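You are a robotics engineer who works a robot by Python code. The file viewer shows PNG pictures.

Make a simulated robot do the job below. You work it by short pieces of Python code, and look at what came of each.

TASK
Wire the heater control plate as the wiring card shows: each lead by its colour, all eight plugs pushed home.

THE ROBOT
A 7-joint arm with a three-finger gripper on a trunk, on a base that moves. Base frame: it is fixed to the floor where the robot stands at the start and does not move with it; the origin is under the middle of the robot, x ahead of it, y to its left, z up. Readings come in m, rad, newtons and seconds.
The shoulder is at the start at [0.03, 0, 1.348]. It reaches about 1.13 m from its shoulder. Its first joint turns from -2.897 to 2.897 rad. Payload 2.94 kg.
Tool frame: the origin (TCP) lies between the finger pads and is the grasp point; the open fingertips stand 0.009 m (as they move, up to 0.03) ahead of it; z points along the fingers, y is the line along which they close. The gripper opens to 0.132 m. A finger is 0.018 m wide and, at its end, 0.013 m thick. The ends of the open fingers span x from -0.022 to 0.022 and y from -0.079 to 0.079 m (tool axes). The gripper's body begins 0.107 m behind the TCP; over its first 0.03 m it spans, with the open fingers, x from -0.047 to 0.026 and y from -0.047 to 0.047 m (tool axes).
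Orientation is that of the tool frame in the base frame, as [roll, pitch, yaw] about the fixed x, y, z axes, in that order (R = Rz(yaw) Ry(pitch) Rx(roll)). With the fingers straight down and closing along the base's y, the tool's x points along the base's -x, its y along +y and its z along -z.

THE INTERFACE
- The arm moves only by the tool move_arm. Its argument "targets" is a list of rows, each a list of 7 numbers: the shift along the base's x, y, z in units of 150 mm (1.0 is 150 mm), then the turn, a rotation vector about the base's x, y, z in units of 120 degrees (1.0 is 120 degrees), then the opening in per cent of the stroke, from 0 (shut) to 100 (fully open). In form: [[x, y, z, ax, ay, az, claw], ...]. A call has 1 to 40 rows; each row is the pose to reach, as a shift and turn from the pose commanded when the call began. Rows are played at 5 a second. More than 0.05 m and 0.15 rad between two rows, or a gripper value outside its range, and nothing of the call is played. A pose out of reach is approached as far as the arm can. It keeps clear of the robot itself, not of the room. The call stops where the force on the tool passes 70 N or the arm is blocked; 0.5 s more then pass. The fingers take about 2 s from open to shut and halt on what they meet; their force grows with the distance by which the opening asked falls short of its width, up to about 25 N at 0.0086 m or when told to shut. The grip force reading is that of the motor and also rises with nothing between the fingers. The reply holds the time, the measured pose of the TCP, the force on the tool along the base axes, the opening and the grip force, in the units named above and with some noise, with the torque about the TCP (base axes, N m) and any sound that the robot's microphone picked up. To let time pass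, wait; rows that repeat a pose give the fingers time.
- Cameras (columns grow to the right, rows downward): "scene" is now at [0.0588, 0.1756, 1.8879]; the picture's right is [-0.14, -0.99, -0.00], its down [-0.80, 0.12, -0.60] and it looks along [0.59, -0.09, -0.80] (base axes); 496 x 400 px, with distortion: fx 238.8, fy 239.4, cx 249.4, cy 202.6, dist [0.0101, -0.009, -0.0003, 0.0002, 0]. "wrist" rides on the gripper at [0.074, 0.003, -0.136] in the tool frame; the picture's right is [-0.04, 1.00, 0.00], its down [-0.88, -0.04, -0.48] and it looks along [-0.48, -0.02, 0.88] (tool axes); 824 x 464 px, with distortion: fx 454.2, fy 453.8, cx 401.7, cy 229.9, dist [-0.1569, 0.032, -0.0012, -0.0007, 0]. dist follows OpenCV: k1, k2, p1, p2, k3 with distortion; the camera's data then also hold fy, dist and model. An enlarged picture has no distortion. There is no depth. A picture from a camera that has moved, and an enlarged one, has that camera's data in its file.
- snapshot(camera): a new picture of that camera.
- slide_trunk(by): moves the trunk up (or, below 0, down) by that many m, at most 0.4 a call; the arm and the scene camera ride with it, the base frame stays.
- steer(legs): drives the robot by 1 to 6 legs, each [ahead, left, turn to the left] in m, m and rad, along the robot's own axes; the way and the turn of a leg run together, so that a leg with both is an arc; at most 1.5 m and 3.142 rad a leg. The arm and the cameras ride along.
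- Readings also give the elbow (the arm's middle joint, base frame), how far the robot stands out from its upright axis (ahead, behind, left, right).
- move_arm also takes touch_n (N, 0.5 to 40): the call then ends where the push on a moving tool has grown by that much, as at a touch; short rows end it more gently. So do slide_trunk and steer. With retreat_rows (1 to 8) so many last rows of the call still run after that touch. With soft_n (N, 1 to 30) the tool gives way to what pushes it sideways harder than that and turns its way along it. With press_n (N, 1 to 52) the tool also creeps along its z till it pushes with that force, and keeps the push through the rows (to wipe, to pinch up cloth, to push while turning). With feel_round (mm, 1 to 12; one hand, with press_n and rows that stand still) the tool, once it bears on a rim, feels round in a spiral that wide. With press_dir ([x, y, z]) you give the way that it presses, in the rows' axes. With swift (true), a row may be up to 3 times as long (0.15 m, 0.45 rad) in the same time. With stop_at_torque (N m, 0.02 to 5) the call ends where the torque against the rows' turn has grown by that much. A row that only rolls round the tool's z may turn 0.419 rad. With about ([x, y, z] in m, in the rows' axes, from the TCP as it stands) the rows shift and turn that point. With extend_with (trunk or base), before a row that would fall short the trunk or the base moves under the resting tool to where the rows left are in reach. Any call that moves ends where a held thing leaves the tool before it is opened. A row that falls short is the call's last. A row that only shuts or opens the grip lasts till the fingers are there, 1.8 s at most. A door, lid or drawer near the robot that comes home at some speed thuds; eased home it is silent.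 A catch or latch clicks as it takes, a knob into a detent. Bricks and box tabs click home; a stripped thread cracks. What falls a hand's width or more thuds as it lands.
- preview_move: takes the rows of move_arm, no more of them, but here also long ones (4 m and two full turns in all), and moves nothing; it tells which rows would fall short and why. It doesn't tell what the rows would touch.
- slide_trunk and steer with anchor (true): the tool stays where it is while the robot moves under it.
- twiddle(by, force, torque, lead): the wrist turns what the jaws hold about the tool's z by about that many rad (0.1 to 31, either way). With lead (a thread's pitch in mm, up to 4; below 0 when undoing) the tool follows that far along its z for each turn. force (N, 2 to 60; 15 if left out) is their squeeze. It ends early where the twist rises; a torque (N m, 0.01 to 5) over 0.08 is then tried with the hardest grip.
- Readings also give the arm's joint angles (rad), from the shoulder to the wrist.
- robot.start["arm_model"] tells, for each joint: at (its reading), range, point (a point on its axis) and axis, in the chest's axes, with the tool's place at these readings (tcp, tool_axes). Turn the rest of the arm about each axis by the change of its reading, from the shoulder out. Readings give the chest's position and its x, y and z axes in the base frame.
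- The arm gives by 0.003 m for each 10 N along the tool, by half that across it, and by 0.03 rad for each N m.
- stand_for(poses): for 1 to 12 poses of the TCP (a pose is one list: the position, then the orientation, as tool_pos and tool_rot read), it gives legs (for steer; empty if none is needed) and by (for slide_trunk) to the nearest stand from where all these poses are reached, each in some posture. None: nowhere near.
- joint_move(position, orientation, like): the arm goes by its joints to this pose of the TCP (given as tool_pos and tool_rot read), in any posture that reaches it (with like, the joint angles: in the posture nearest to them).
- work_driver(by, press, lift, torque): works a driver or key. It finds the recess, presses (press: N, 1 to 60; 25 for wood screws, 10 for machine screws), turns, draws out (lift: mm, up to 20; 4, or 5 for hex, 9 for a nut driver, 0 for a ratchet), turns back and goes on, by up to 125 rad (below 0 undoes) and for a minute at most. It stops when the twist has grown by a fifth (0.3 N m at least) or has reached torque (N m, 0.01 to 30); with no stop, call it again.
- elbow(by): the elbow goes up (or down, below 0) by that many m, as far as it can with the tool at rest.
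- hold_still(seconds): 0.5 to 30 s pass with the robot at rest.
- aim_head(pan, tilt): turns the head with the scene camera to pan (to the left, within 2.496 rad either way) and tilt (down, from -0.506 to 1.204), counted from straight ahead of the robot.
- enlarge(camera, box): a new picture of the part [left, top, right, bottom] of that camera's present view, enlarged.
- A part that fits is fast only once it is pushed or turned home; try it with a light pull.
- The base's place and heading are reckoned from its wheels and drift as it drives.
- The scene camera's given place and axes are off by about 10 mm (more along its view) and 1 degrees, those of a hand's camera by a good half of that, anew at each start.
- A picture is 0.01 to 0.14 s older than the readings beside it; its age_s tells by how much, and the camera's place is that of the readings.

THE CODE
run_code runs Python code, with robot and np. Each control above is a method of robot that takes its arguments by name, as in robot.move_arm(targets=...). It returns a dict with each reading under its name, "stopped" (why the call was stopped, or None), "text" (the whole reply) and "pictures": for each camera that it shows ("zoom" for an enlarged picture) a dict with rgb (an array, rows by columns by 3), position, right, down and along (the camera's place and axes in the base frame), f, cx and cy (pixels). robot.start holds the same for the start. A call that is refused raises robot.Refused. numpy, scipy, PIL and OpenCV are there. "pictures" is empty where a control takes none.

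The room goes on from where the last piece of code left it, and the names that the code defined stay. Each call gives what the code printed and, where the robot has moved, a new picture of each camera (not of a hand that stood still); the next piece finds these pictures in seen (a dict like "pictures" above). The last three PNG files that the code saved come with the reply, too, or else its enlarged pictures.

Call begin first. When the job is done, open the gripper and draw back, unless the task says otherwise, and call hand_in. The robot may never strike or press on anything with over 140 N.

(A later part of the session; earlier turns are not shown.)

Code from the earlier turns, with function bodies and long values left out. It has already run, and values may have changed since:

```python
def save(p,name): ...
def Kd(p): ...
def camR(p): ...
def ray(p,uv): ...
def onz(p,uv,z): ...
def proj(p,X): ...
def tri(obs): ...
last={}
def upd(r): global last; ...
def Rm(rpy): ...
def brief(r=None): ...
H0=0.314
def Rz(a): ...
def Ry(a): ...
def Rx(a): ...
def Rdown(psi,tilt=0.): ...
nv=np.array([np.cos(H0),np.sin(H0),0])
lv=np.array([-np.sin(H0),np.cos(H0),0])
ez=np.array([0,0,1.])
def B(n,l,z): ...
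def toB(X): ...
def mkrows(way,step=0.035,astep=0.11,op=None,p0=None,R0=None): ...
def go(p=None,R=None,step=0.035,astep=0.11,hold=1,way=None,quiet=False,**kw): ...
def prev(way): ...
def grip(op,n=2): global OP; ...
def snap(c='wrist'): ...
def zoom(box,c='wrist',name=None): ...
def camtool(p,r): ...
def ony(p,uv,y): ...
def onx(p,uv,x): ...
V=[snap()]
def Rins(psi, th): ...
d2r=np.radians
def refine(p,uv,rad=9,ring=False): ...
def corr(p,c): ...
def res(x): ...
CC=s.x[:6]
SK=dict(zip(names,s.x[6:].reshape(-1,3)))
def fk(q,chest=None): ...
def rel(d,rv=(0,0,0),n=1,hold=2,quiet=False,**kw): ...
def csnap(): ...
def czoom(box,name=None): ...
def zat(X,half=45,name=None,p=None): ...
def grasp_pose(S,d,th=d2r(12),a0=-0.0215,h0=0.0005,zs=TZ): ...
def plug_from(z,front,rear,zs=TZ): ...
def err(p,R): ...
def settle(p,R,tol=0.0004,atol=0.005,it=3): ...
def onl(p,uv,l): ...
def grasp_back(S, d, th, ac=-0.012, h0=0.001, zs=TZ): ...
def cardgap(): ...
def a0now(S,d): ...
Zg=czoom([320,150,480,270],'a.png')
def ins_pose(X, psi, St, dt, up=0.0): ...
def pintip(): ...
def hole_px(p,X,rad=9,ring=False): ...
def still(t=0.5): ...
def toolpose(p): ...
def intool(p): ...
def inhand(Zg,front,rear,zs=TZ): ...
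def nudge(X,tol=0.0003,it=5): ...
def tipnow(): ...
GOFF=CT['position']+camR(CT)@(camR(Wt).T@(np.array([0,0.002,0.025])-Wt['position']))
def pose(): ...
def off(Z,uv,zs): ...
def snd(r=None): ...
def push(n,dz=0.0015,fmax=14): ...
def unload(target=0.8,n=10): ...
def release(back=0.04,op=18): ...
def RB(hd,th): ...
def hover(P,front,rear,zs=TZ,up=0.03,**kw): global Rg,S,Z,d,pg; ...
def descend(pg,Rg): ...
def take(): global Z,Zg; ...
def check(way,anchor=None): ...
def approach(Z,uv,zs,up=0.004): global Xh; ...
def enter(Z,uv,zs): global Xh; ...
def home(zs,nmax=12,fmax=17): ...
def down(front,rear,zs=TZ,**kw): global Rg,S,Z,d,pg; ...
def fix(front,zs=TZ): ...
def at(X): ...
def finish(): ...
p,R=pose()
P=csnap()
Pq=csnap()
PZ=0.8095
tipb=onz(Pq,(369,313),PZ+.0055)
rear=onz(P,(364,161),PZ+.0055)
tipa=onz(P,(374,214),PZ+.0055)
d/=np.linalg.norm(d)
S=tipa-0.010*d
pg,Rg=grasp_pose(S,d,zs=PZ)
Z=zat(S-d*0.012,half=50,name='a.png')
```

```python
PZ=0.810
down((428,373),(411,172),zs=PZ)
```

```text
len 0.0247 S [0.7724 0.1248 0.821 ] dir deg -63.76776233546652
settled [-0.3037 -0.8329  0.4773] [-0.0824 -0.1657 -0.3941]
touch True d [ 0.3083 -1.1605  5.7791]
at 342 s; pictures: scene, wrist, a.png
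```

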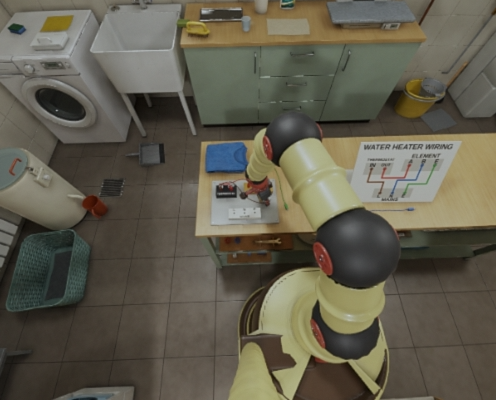

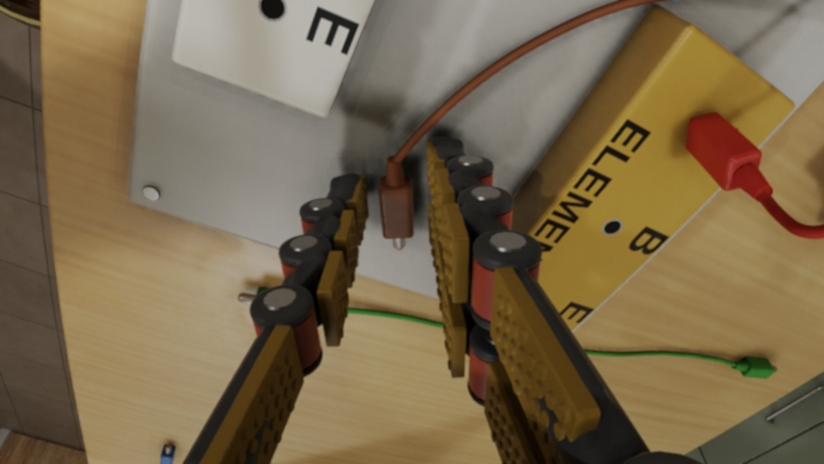

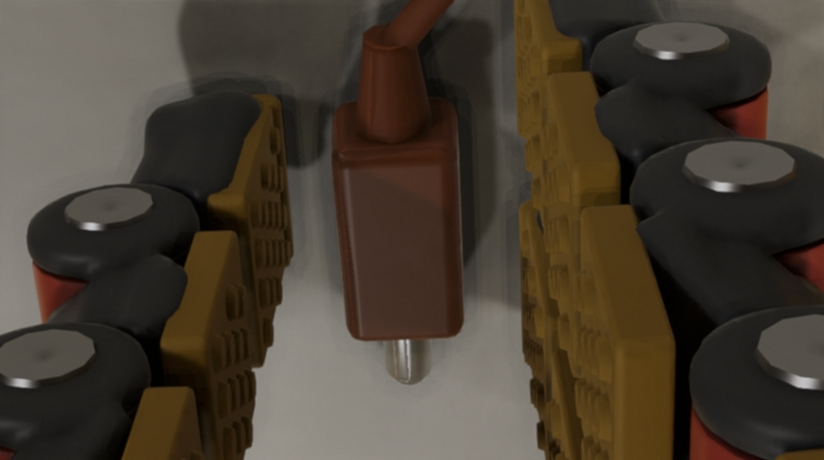

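```python
for i in range(6):
    rel([0,0,-0.0008],hold=4,quiet=True)
    p,R=pose();F=np.array(last['mean force']);print((p-pg)*1000,F,last['wrist_torque'],'tool-frame torque',R.T@np.array(last['wrist_torque']))
    if F[2]>4: break
zoom([225,155,285,215],c='scene',name='a.png');
```

```text
[ 0.2237 -1.2295  5.7476] [0.21 0.31 0.88] [0.04, 0.01, 0.02] tool-frame torque [-0.0246  0.0355 -0.0153]
[ 0.2391 -1.121   5.7   ] [-0.03  0.28  2.1 ] [0.05, 0.0, 0.0] tool-frame torque [-0.0343  0.0357  0.0072]
[-0.2138  0.5892  5.2942] [-1.32  1.31  4.4 ] [0.18, 0.02, 0.05] tool-frame torque [-0.1199  0.1422 -0.0263]
at 345 s; pictures: scene, wrist, a.png
```

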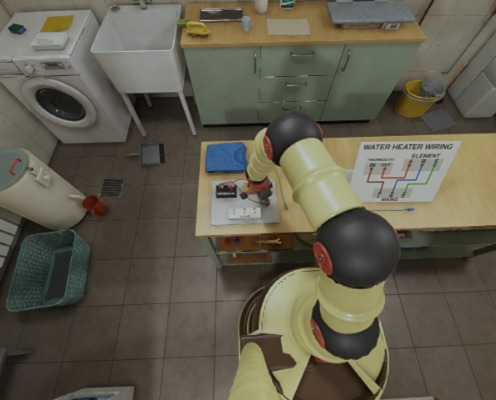

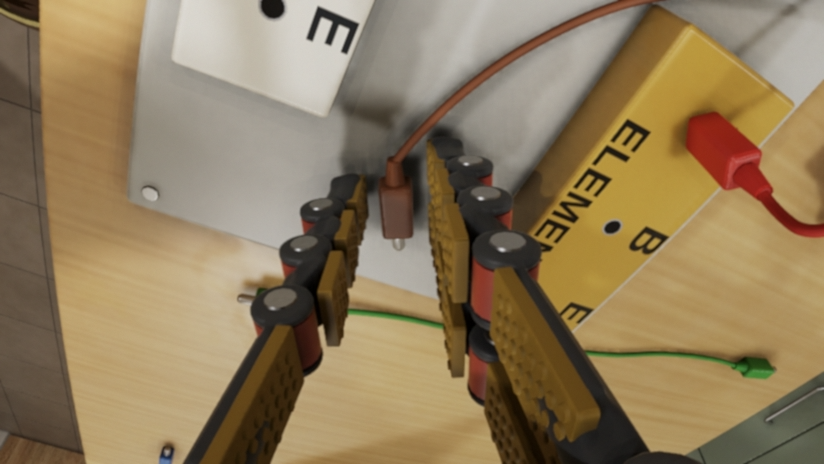

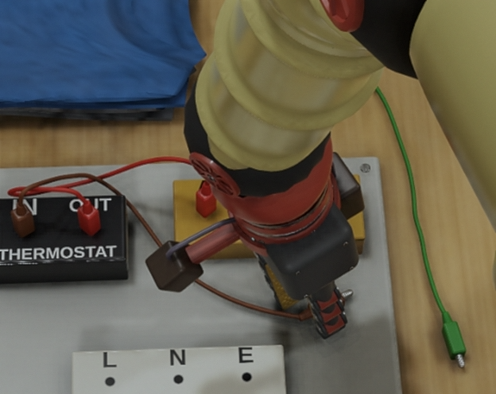

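```python
rel([0,0,0.002],hold=3)
def vert(p,top,bot,ztop):
    X=onz(p,top,ztop);zs=np.linspace(0.79,0.84,501);e=[np.linalg.norm(proj(p,[X[0],X[1],z])-bot) for z in zs];return zs[np.argmin(e)],min(e)
v4=corr(V[4],CC)
print(vert(v4,(351,290),(354,312),0.8377),vert(v4,(541,320),(543,349),0.839))
Pn=csnap();Z=czoom([320,150,480,270],'a.png')
print('screw',tri([(P,(233,195)),(Pq,(221,356)),(Pn,(150,193)),(corr(V[0],CC),(211,45)),(corr(V[3],CC),(247,380))]))
Zs=czoom([110,150,230,230],'b.png')
```

```text
t 346.1 pos [0.6768, 0.3732, 0.8454] rot [-3.141, 0.207, 2.35] F [0.5, 0.7, 0.3] Tq [-0.01, 0.03, 0.0] op 0.024 gf 0.0 stop None
    ['mean force: [-0.31, 0.02, 0.29]', "joints allow a turn about the tool's z of: [1.222, -5.236]"]
(np.float64(0.8166), np.float64(2.229950631475871)) (np.float64(0.8132), np.float64(11.657136281411933))
screw (array([0.6039, 0.3003, 0.8142]), [0.001, 0.0004, 0.0009, 0.0014, 0.001])
at 346 s; pictures: scene, wrist, a.png, b.png
```

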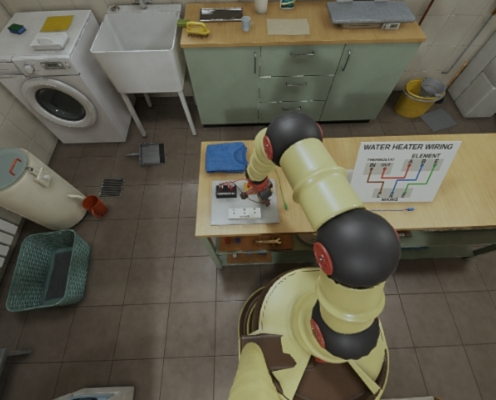

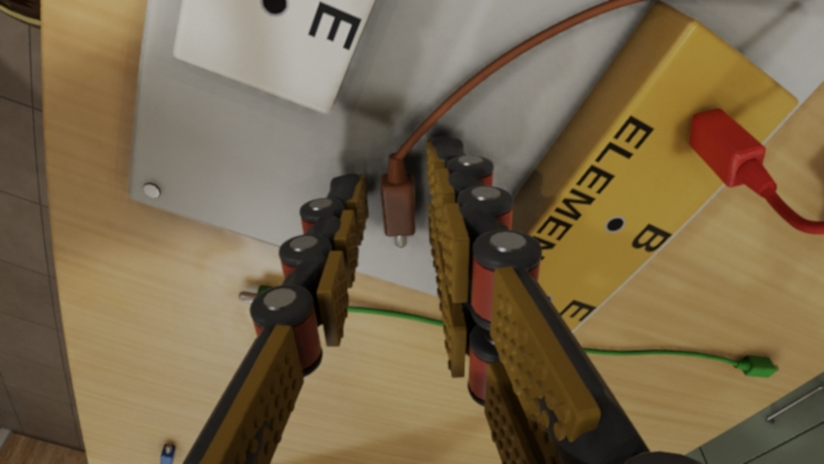

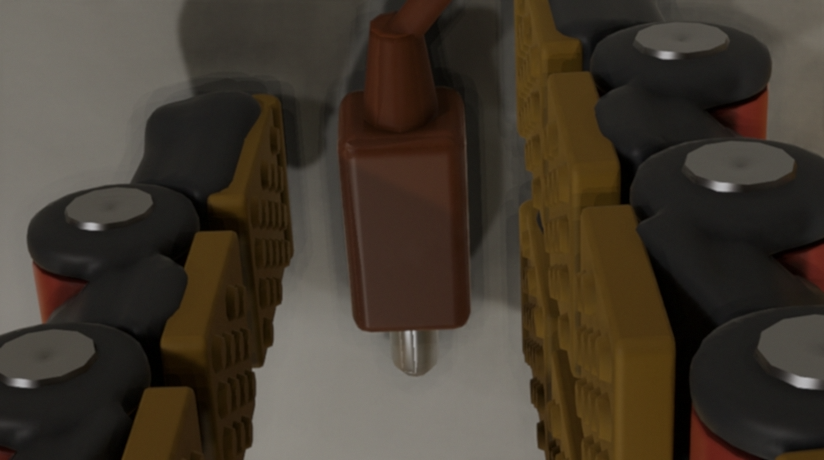

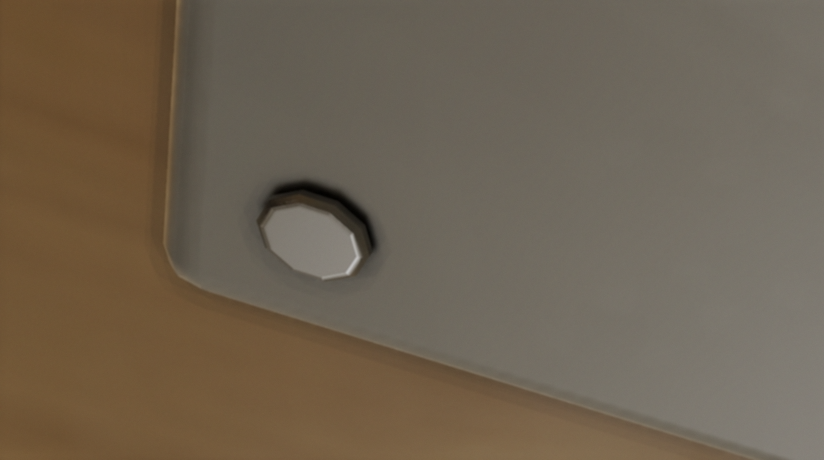

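```python
PZ=0.8155
S,d=plug_from(Z,(413,329),(402,142),PZ);a0now(S,d)
p,R=pose();tip=p+R@GOFF;e=(S-0.0218*d)-tip;e[2]=0;print(e*1000)
rel(e,hold=3,quiet=True)
rel([0,0,-0.005],n=6,hold=0,touch_n=2.5,quiet=True);print(last['stopped'],last['tool_pos'])
save(czoom([320,150,480,270]),'c.png')
take()
```

```text
len 0.0241 S [0.771  0.1287 0.8265] dir deg -63.98173744548278
a0 -16.3 lat -0.1
[-3.8045  4.0302  0.    ]
stopped in row 3: the force on the tool changed by as much as was asked; the commanded pose now lies on the row's line, as far along as the tool got [0.6735, 0.3786, 0.8454]
t 350.4 pos [0.6726, 0.3796, 0.8462] rot [-3.139, 0.207, 2.35] F [0.2, 0.3, 0.0] Tq [0.01, 0.02, 0.01] op 0.0132 gf 24.8 stop None
    ['mean force: [-0.16, 0.08, -0.12]', "joints allow a turn about the tool's z of: [1.222, -5.236]"]
t 351.7 pos [0.6697, 0.3843, 0.8758] rot [-3.139, 0.207, 2.35] F [0.4, -0.5, -0.8] Tq [0.04, 0.0, -0.03] op 0.0132 gf 25.3 stop None
    ['mean force: [-0.27, 0.04, 0.04]', "joints allow a turn about the tool's z of: [1.222, -5.236]"]
at 352 s; pictures: scene, wrist, c.png, a.png, b.png
```

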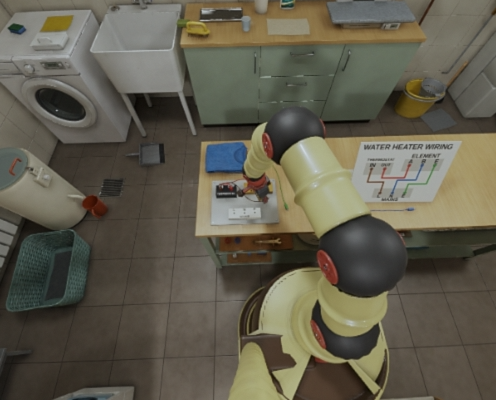

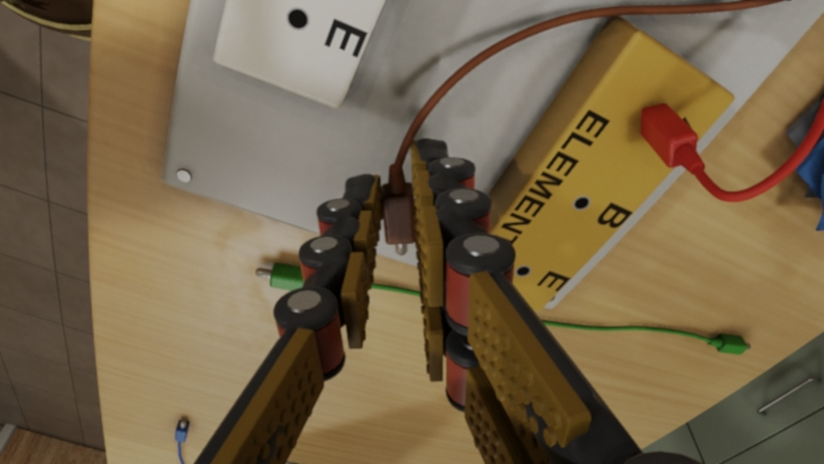

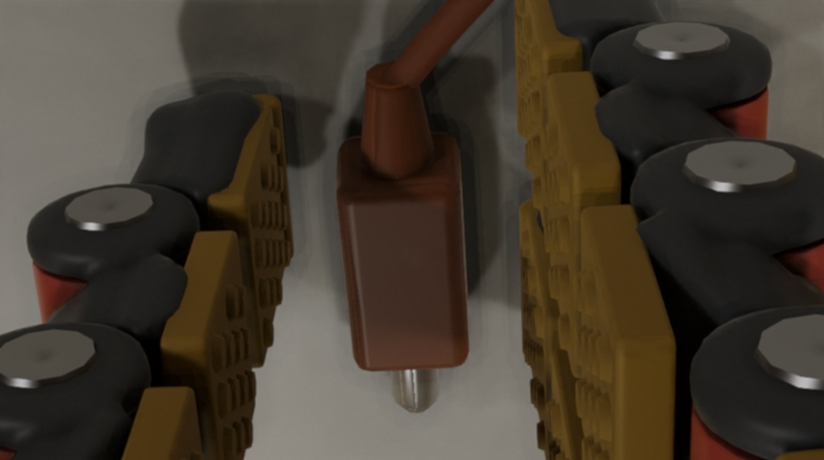

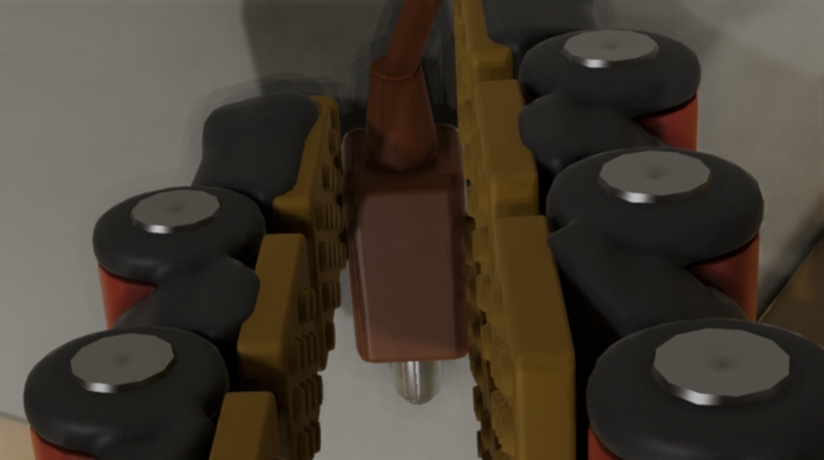

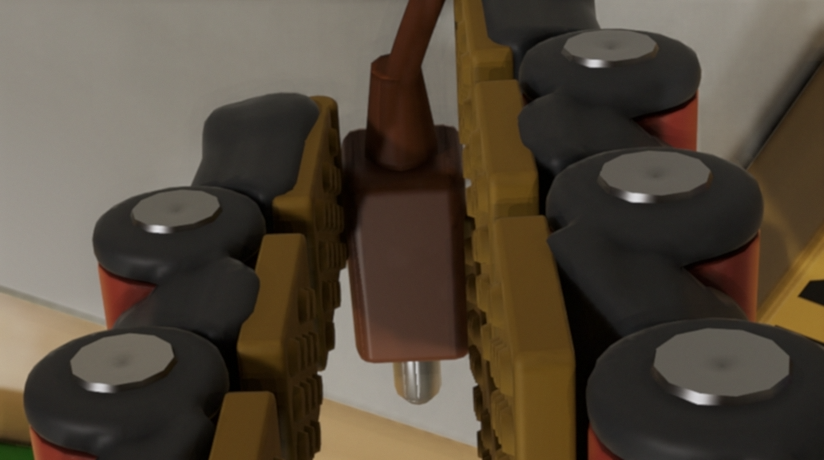

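```python
St,dt=inhand(Zg,(414,360),(402,178),PZ)
HD=H0+d2r(55)
pi_,Ri=ins_pose(SK['L'],HD,St,dt,0.025)
way=[(B(0.77,0.19,0.97),RB(105,85)),(B(0.74,0.22,1.03),RB(80,45)),(B(0.68,0.26,1.0),Ri),(pi_,Ri)]
check(way+[(pi_-[0,0,0.045],Ri)],SK['IN'])
```

```text
len 0.0245 S [0.7712 0.1287 0.8265] dir deg -63.58785100833125
a0 -22.042756773877667
shoulder in tool [-0.0209  0.0024  0.031 ] axis [-0.9786 -0.0033  0.2061] angle 11.890511416378
card gap 0.369, lead span 0.196
every row is in reach
at 352 s; pictures: scene, wrist
```

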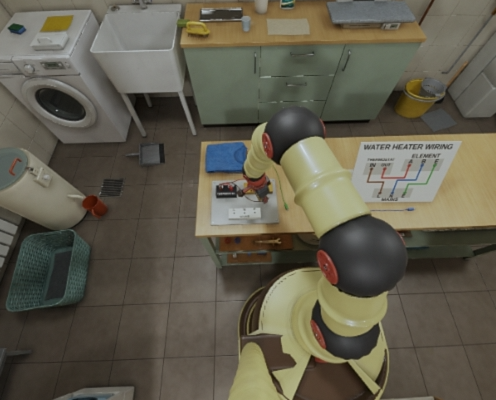

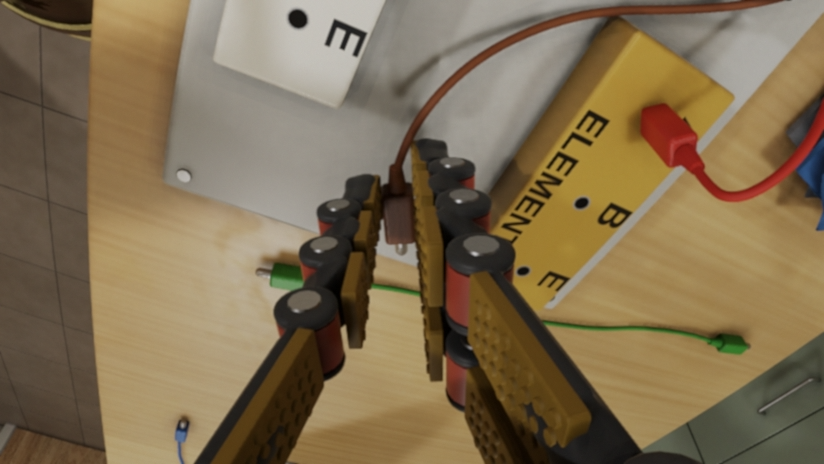

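```python
go(way=way[:2],step=0.015,astep=0.06,hold=1,quiet=True);save(snap(),'b.png')
go(way=way[2:],step=0.012,astep=0.06,hold=3);print(last['joint angles'])
Z=czoom([330,190,470,330],'a.png');print('pin',proj(Z,pintip()),'hole',proj(Z,SK['L']))
```

```text
t 361.3 pos [0.5682, 0.4735, 0.9002] rot [3.107, -1.359, 1.302] F [0.2, 0.1, 0.5] Tq [-0.01, 0.0, 0.0] op 0.0132 gf 24.8 stop None
    ['mean force: [0.19, 0.16, -0.2]', "joints allow a turn about the tool's z of: [3.142, -2.967]"]
[-0.03, 0.52, 1.491, 1.232, 2.236, 1.426, -0.091]
pin [417.3428 203.1418] hole [418.181  332.4481]
at 361 s; pictures: scene, wrist, b.png, a.png
```

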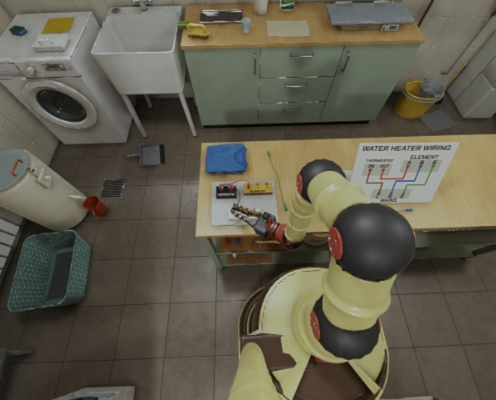

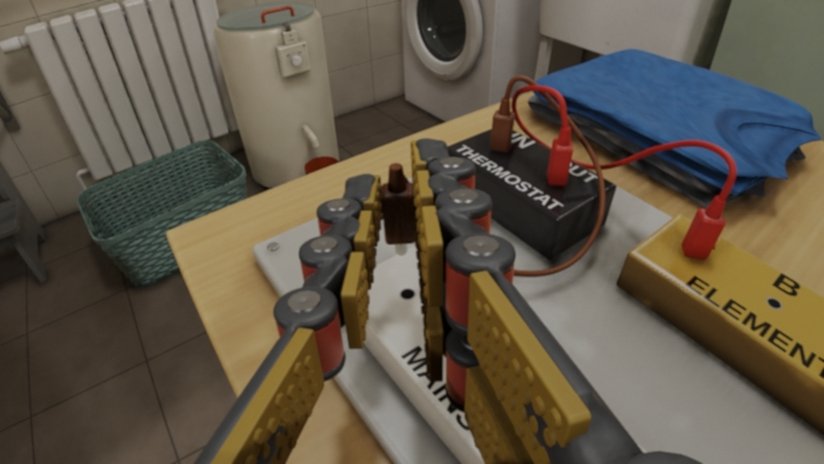

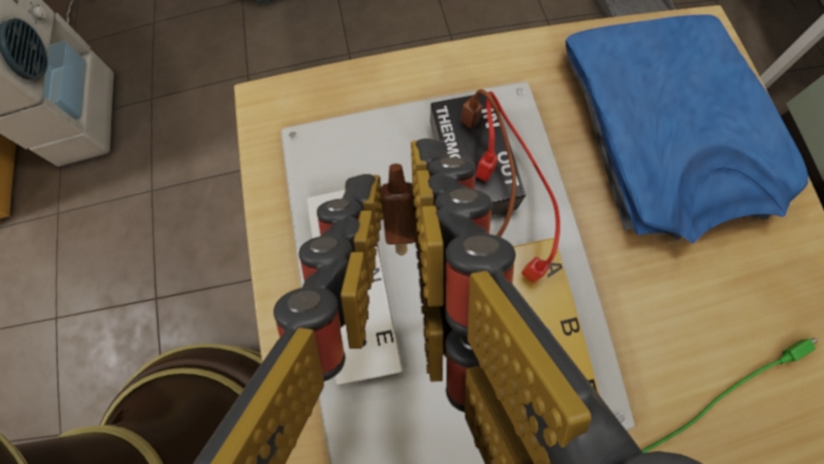

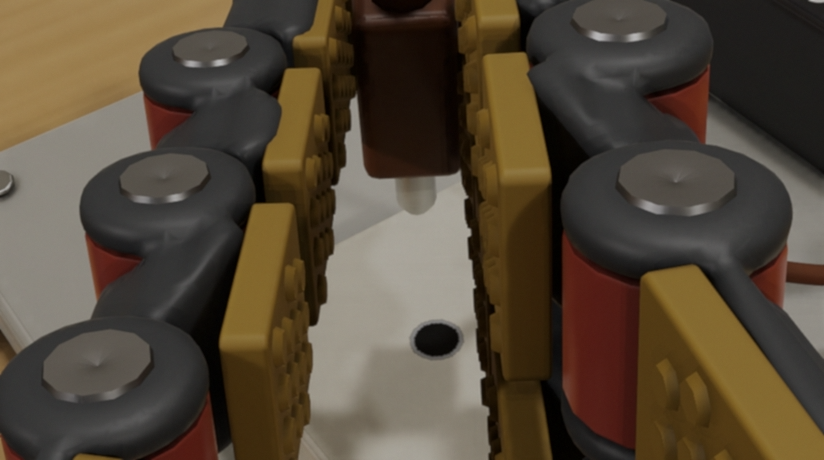

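```python
zoom([205,170,275,230],c='scene',name='b.png');
Z=approach(Z,(437,339),0.8378)
zoom([205,170,275,230],c='scene',name='c.png');
```

```text
hole-pin: ahead -2.37 left -1.72 down 24.61
pin [421.3813 213.616 ] hole [442.682  260.9065] F [-0.1, 0.17, -0.04]
at 363 s; pictures: scene, wrist, b.png, a.png, c.png
```

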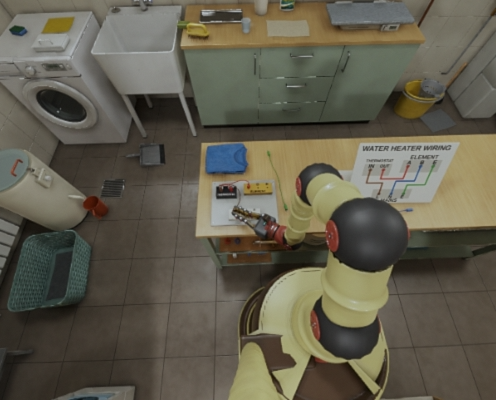

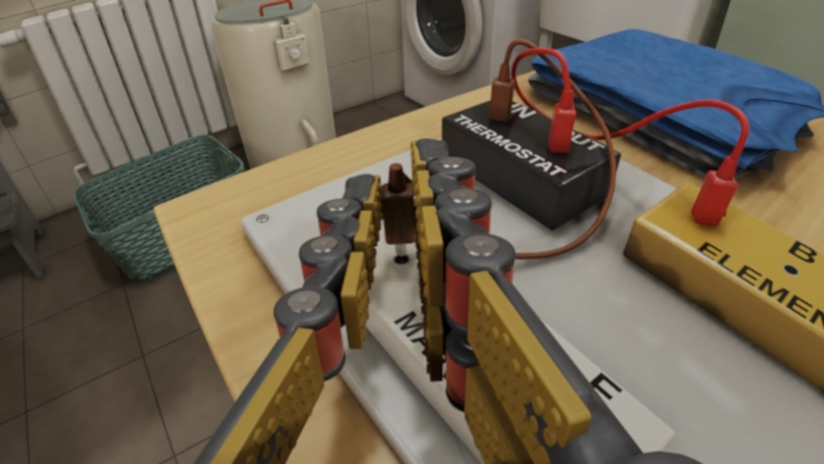

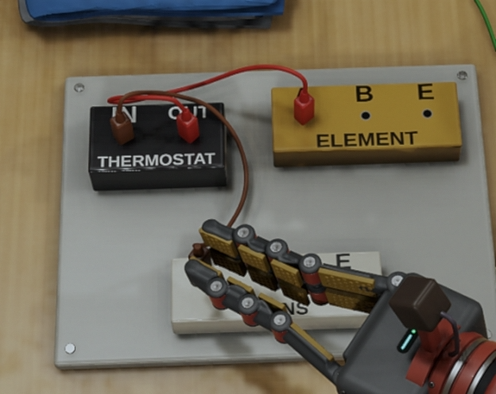

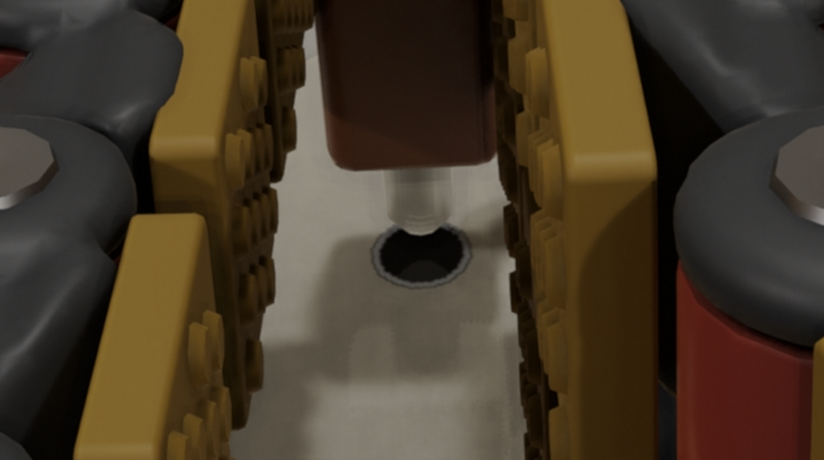

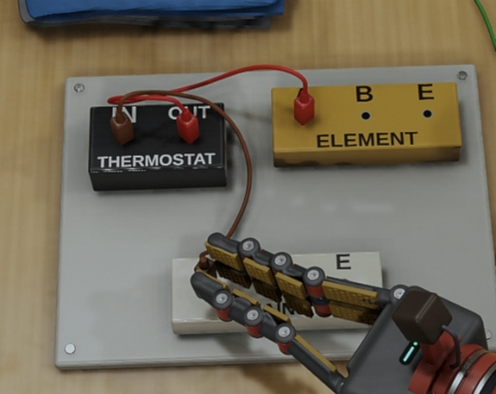

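```python
Z=enter(Z,(422,247),0.8378)
```

```text
hole-pin: ahead 0.92 left 0.15 down 4.40
touch True depth -1.31 [-0.09, -0.05, -0.13]
pin [421.2435 213.6108] hole [434.4587 212.6617]
at 366 s; pictures: scene, wrist, a.png
```

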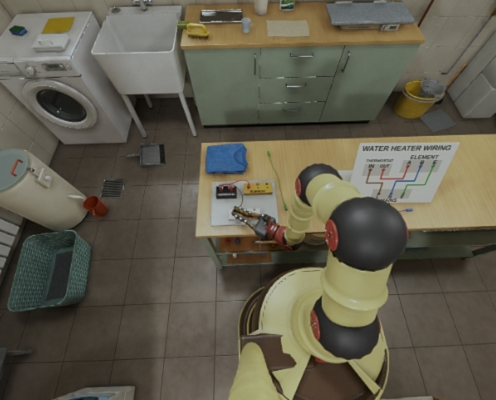

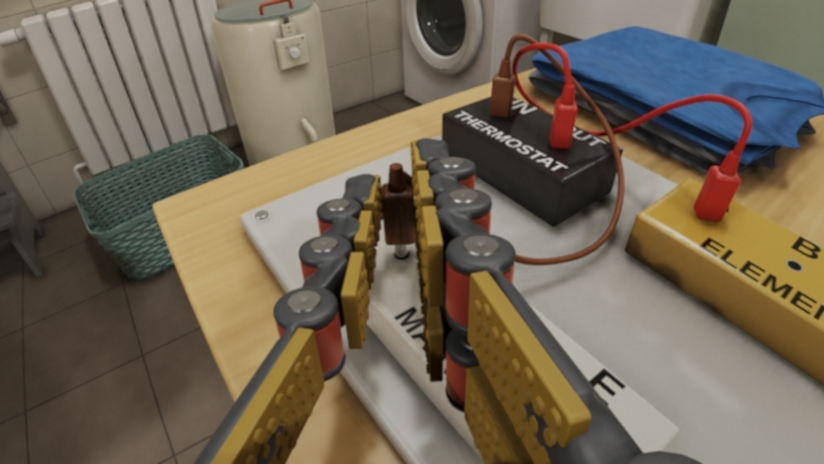

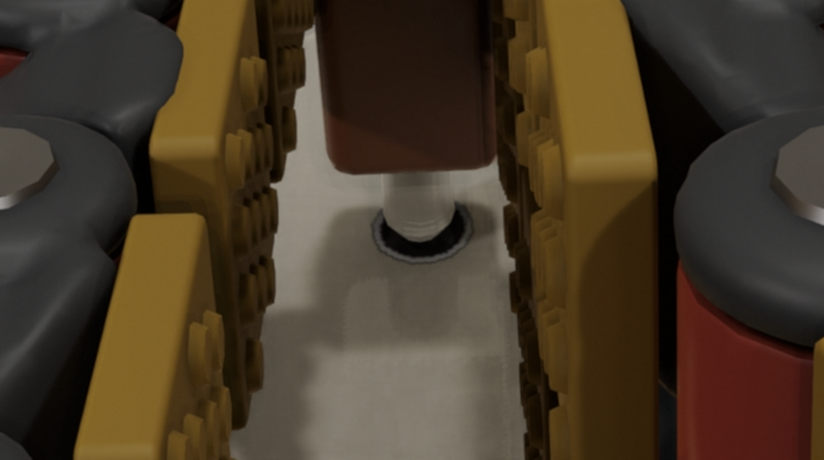

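```python
hv=np.array([np.cos(HD),np.sin(HD),0]);lf=np.cross(ez,hv)
rel(-0.0009*hv-0.0002*lf+0.0005*ez,hold=3,quiet=True)
czoom([350,215,450,295],'b.png')
rel([0,0,-0.006],n=8,hold=0,touch_n=2.5,quiet=True);st=last['stopped'];still()
print('touch',st is not None,'depth %.2f'%((0.8378-pintip()[2])*1000),last['mean force'])
Z=czoom([350,215,450,295],'a.png')
```

```text
touch True depth -0.18 [-0.28, 1.21, -0.22]
at 369 s; pictures: scene, wrist, b.png, a.png
```

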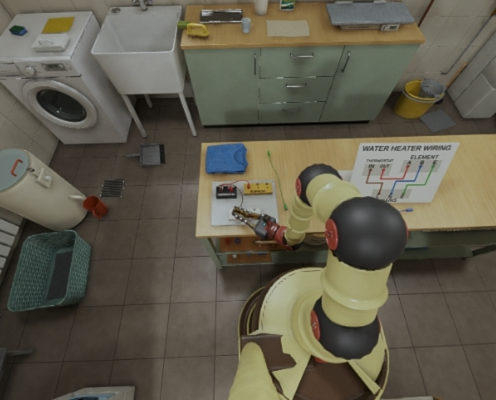

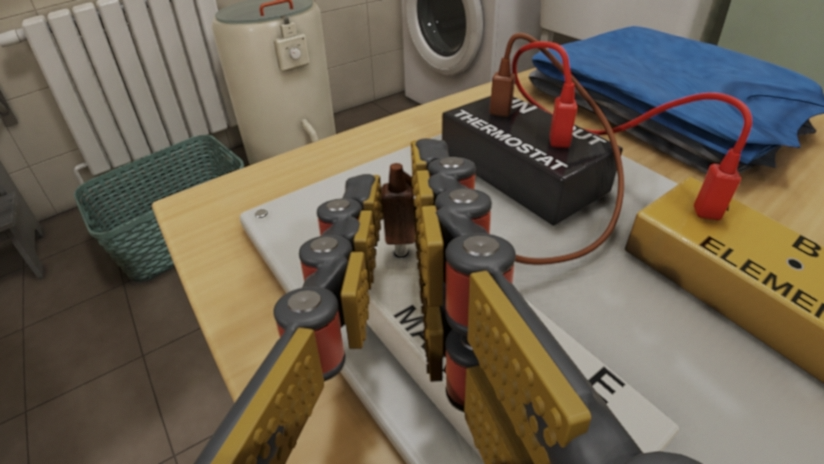

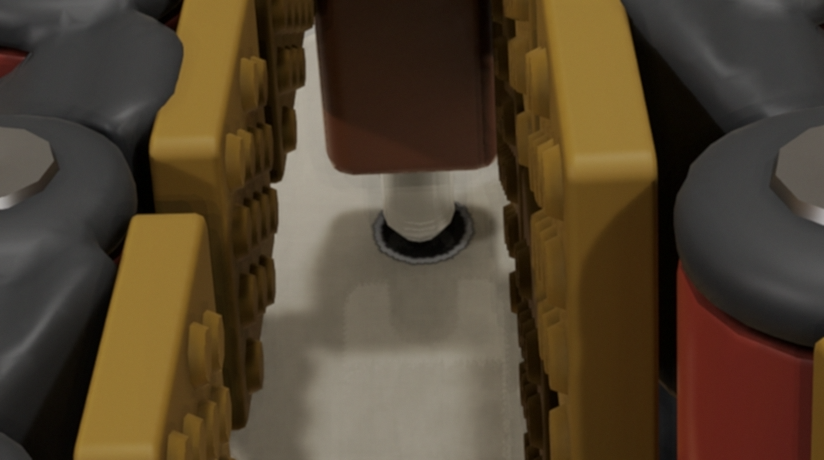

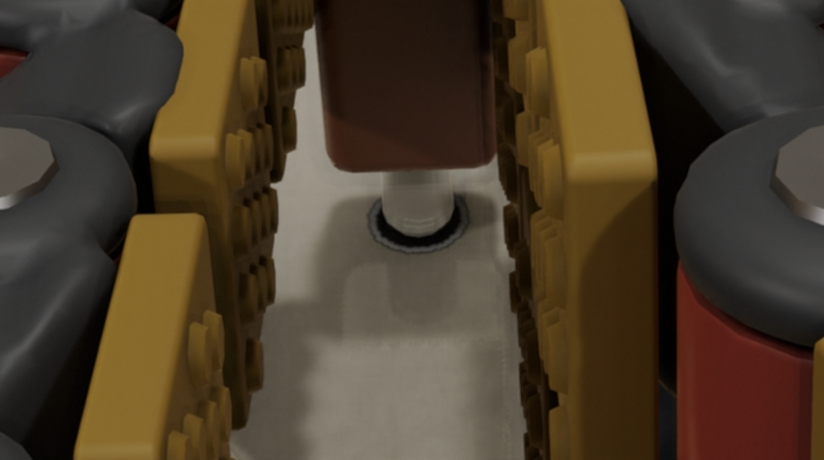

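```python
print(home(0.8378,nmax=4,fmax=10))
```

```text
depth 2.5 F [-0.85  0.71  2.59] Tq [0.12, 0.0, 0.03] None []
depth 1.6 F [-0.31  0.7   3.78] Tq [0.13, -0.01, -0.01] None []
depth 3.6 F [ 0.08 -1.46  6.78] Tq [0.12, -0.07, -0.02] None []
depth 4.6 F [-0.85 -0.02  8.43] Tq [0.21, -0.04, 0.03] None []
False
at 374 s; pictures: scene, wrist, a.png
```

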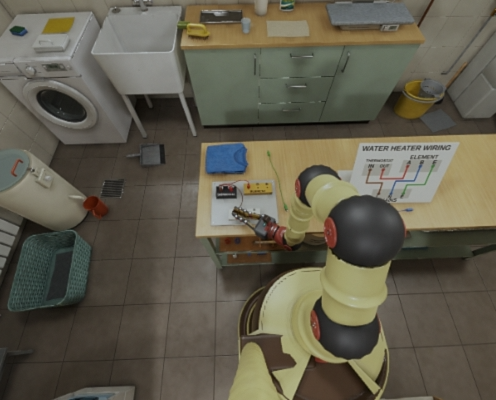

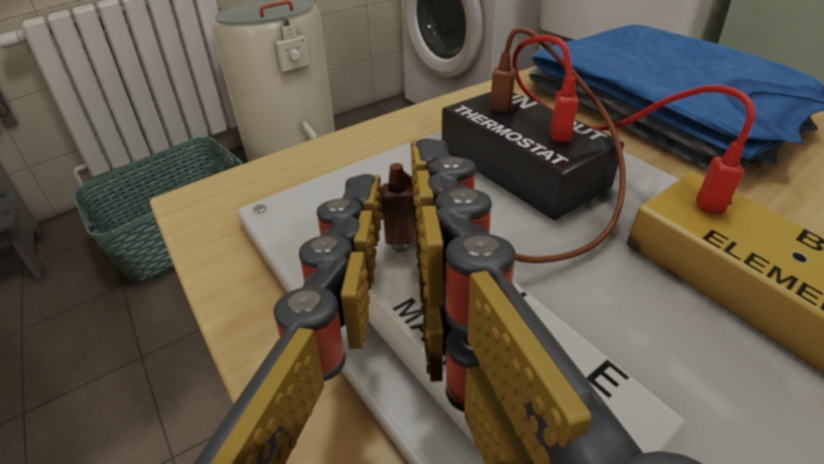

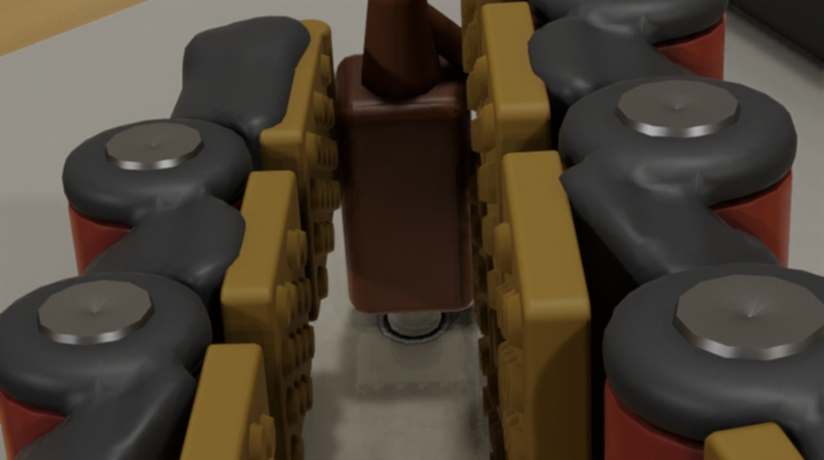

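```python
print(home(0.8378))
```

```text
depth 4.9 F [-0.26  0.46  8.81] Tq [0.28, -0.02, 0.01] None []
depth 6.2 F [ 0.43 -0.7   8.72] Tq [0.14, -0.1, -0.03] None []
depth 8.9 F [-1.12 -0.06  7.96] Tq [0.21, 0.01, 0.04] None ['heard: snap']
depth 8.4 F [-1.36  0.56  8.68] Tq [0.26, -0.02, 0.08] None []
depth 9.7 F [-2.1   0.27 15.7 ] Tq [0.42, -0.12, 0.03] None []
True
at 380 s; pictures: scene, wrist, a.png
```

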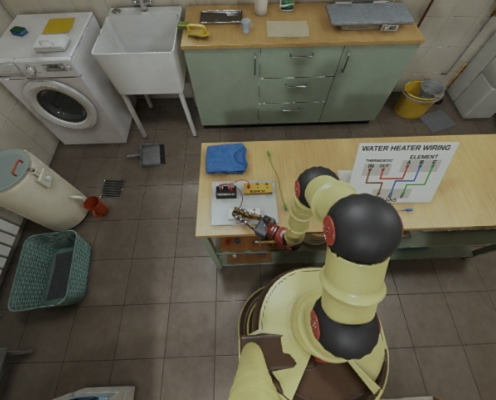

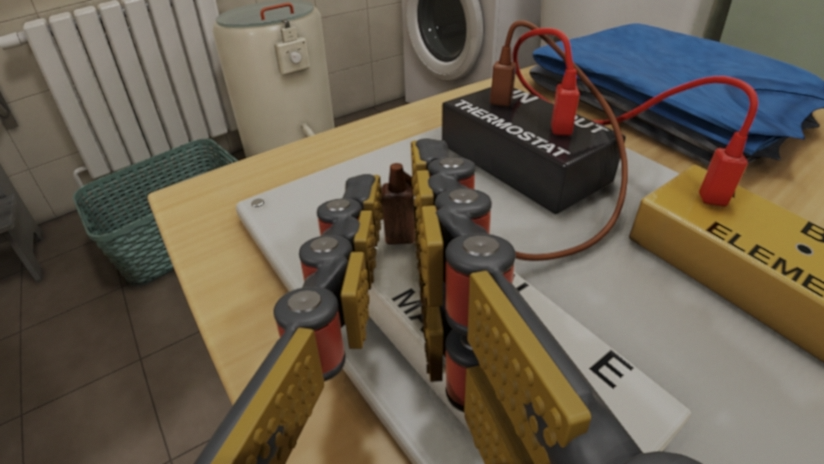

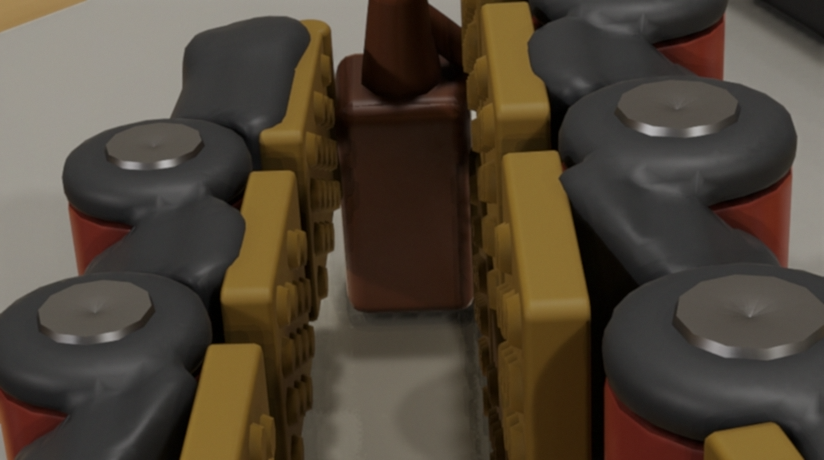

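```python
finish()
```

```text
tip z 0.8286 F [0.71, 1.35, 2.81] []
tip z 0.8283 F [2.86, -1.02, -1.99] []
t 383.1 pos [0.5679, 0.4709, 0.8663] rot [3.117, -1.363, 1.297] F [0.1, 0.4, -0.3] Tq [-0.01, 0.0, 0.02] op 0.024 gf 0.0 stop None
    ['mean force: [0.97, -0.77, -0.45]', "joints allow a turn about the tool's z of: [3.316, -2.967]"]
t 385.3 pos [0.5563, 0.433, 0.8774] rot [3.117, -1.363, 1.297] F [-1.1, 1.1, -0.4] Tq [-0.02, 0.0, -0.03] op 0.024 gf 0.1 stop None
    ['mean force: [-0.75, -0.52, 0.45]', "joints allow a turn about the tool's z of: [3.316, -2.793]"]
at 385 s; pictures: scene, wrist, a.png
```

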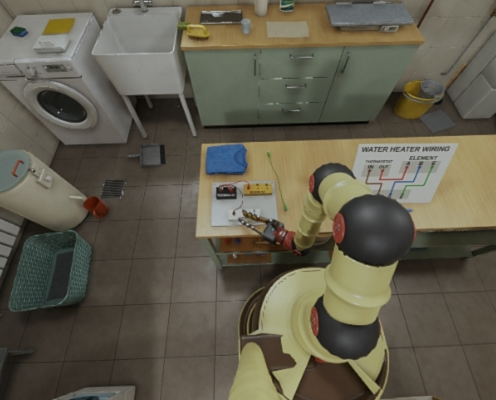

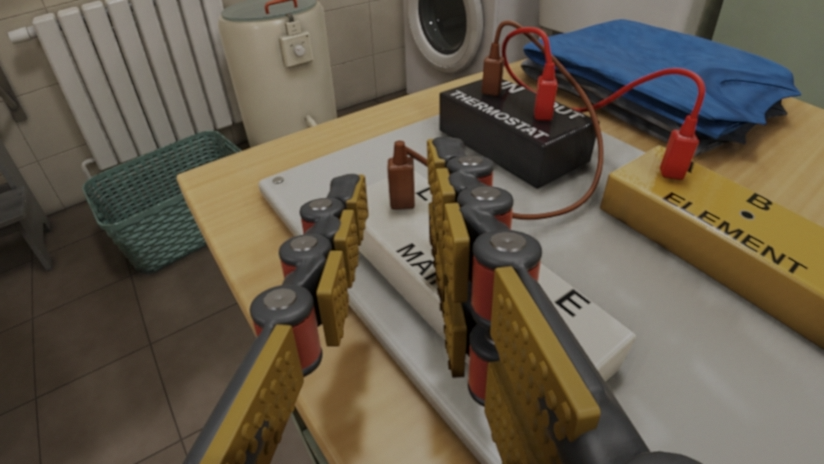

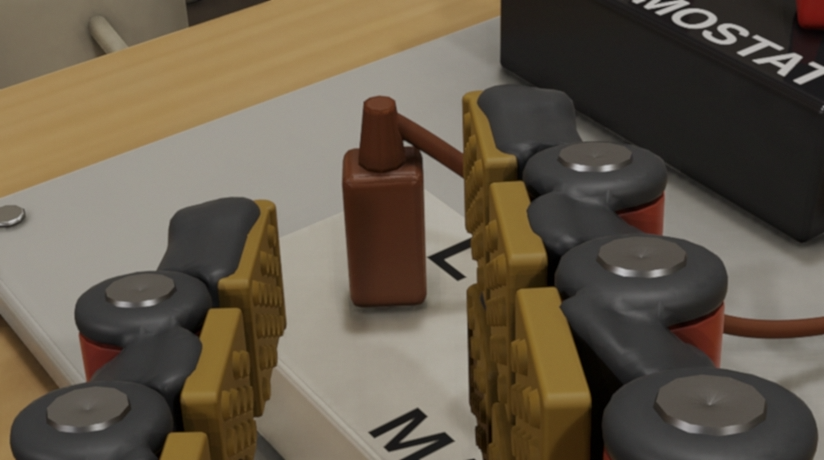

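```python
p,R=pose()
go(way=[(B(0.65,0.21,0.98),R),(B(0.68,0.08,1.0),RB(90,85))],astep=0.1,quiet=True)
grip(22)
go(way=[(B(0.67,-0.03,0.99),RB(180,90)),(B(0.68,-0.13,0.95),RB(265,85))],astep=0.12,hold=3);print(last['joint angles']);cardgap()
P=csnap()
pg,Rg=grasp_pose(B(0.69,-0.195,0.8155),lv)
check([(pg+[0,0,0.03],Rg),(pg,Rg)])
```

```text
t 390.3 pos [0.6238, 0.2867, 1.001] rot [3.134, -0.086, 1.887] F [0.4, 0.5, 0.1] Tq [0.0, -0.01, 0.01] op 0.0293 gf 0.1 stop None
    ['mean force: [0.2, 0.19, -0.03]', "joints allow a turn about the tool's z of: [1.745, -4.363]"]
t 397.0 pos [0.6879, 0.0855, 0.9497] rot [3.14, -0.089, -1.347] F [0.6, 0.5, -0.2] Tq [-0.02, -0.02, 0.03] op 0.0287 gf 0.1 stop None
    ['mean force: [0.29, -0.25, -0.05]', "joints allow a turn about the tool's z of: [4.538, -1.571]"]
[0.344, 0.539, 0.41, 1.925, -0.34, 0.257, -1.496]
axis-to-card 0.225 q [0.344, 0.539, 0.41, 1.925, -0.34, 0.257, -1.496]
card gap 0.112, lead span 0.000
every row is in reach
at 397 s; pictures: scene, wrist
```

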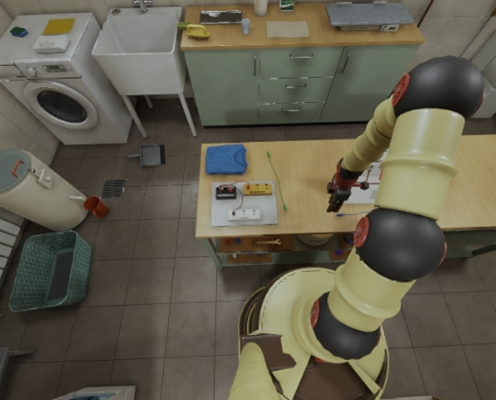

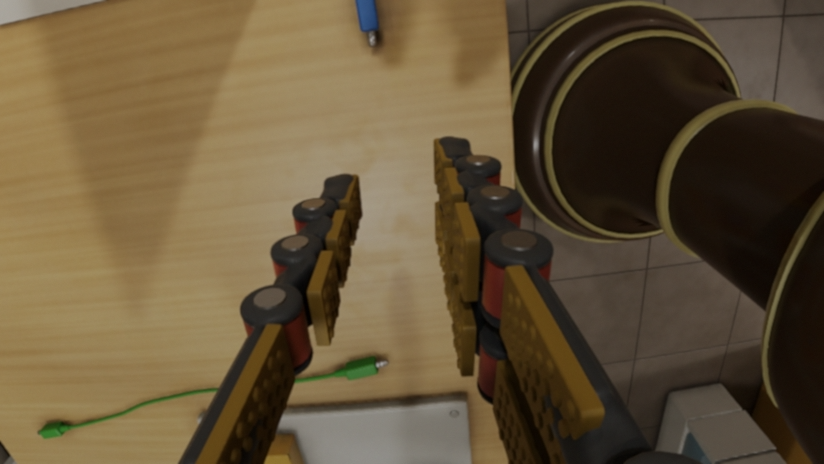

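```python
F_=onz(P,(370,27),0.8155);print(toB(F_))
S=F_;d=lv.copy();pg,Rg=grasp_pose(S,d)
check([(pg+[0,0,0.035],Rg),(pg,Rg)])
go(pg+[0,0,0.035],Rg,step=0.015,astep=0.05,hold=3);cardgap()
Z=zat(S-d*0.012,half=50,name='a.png');print('pred',proj(Z,S),proj(Z,S-d*0.024))
```

```text
[ 0.6895 -0.2016  0.8155]
card gap 0.112, lead span 0.000
every row is in reach
t 399.5 pos [0.7262, -0.0038, 0.8692] rot [3.14, 0.215, -1.251] F [-0.5, -0.8, 1.2] Tq [-0.01, 0.01, -0.02] op 0.0287 gf 0.0 stop None
    ['mean force: [0.34, -0.33, -0.37]', "joints allow a turn about the tool's z of: [5.585, -0.349]"]
axis-to-card 0.142 q [0.641, 0.834, 0.353, 1.628, 0.38, 0.483, -2.567]
pred [417.9484 329.0501] [404.5856 128.5979]
at 400 s; pictures: scene, wrist, a.png
```

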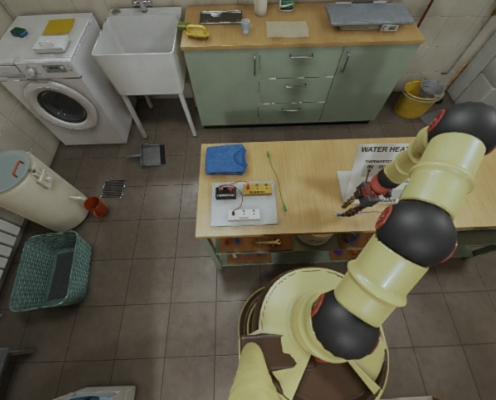

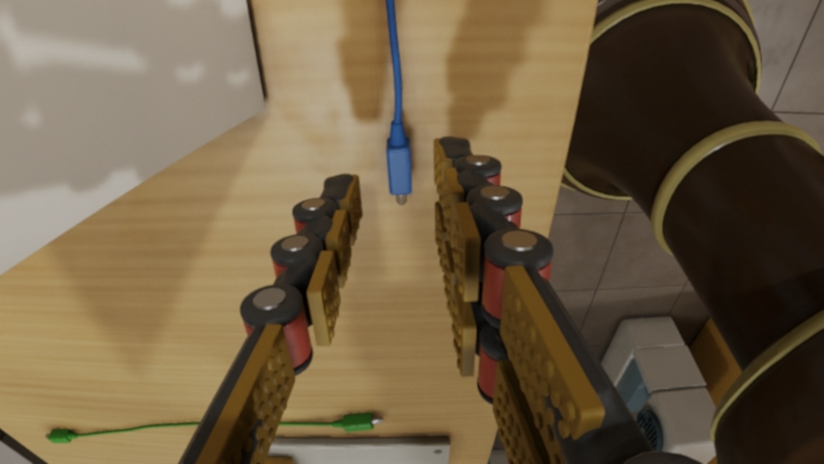

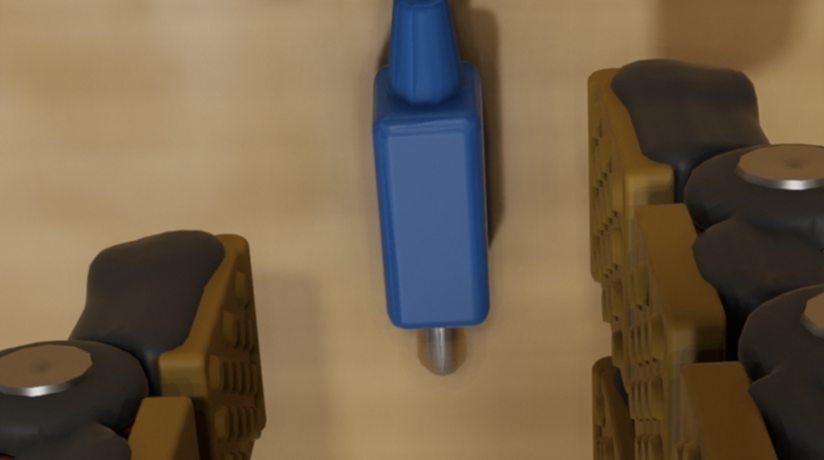

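```python
down((440,326),(427,123))
```

```text
len 0.0242 S [ 0.6871 -0.202   0.8155] dir deg 90.27181930300735
settled [ 0.5186  1.4748 -0.0193] [ 0.1991 -0.0357 -0.0718]
touch True d [0.7464 0.1555 0.145 ]
at 404 s; pictures: scene, wrist, a.png
```

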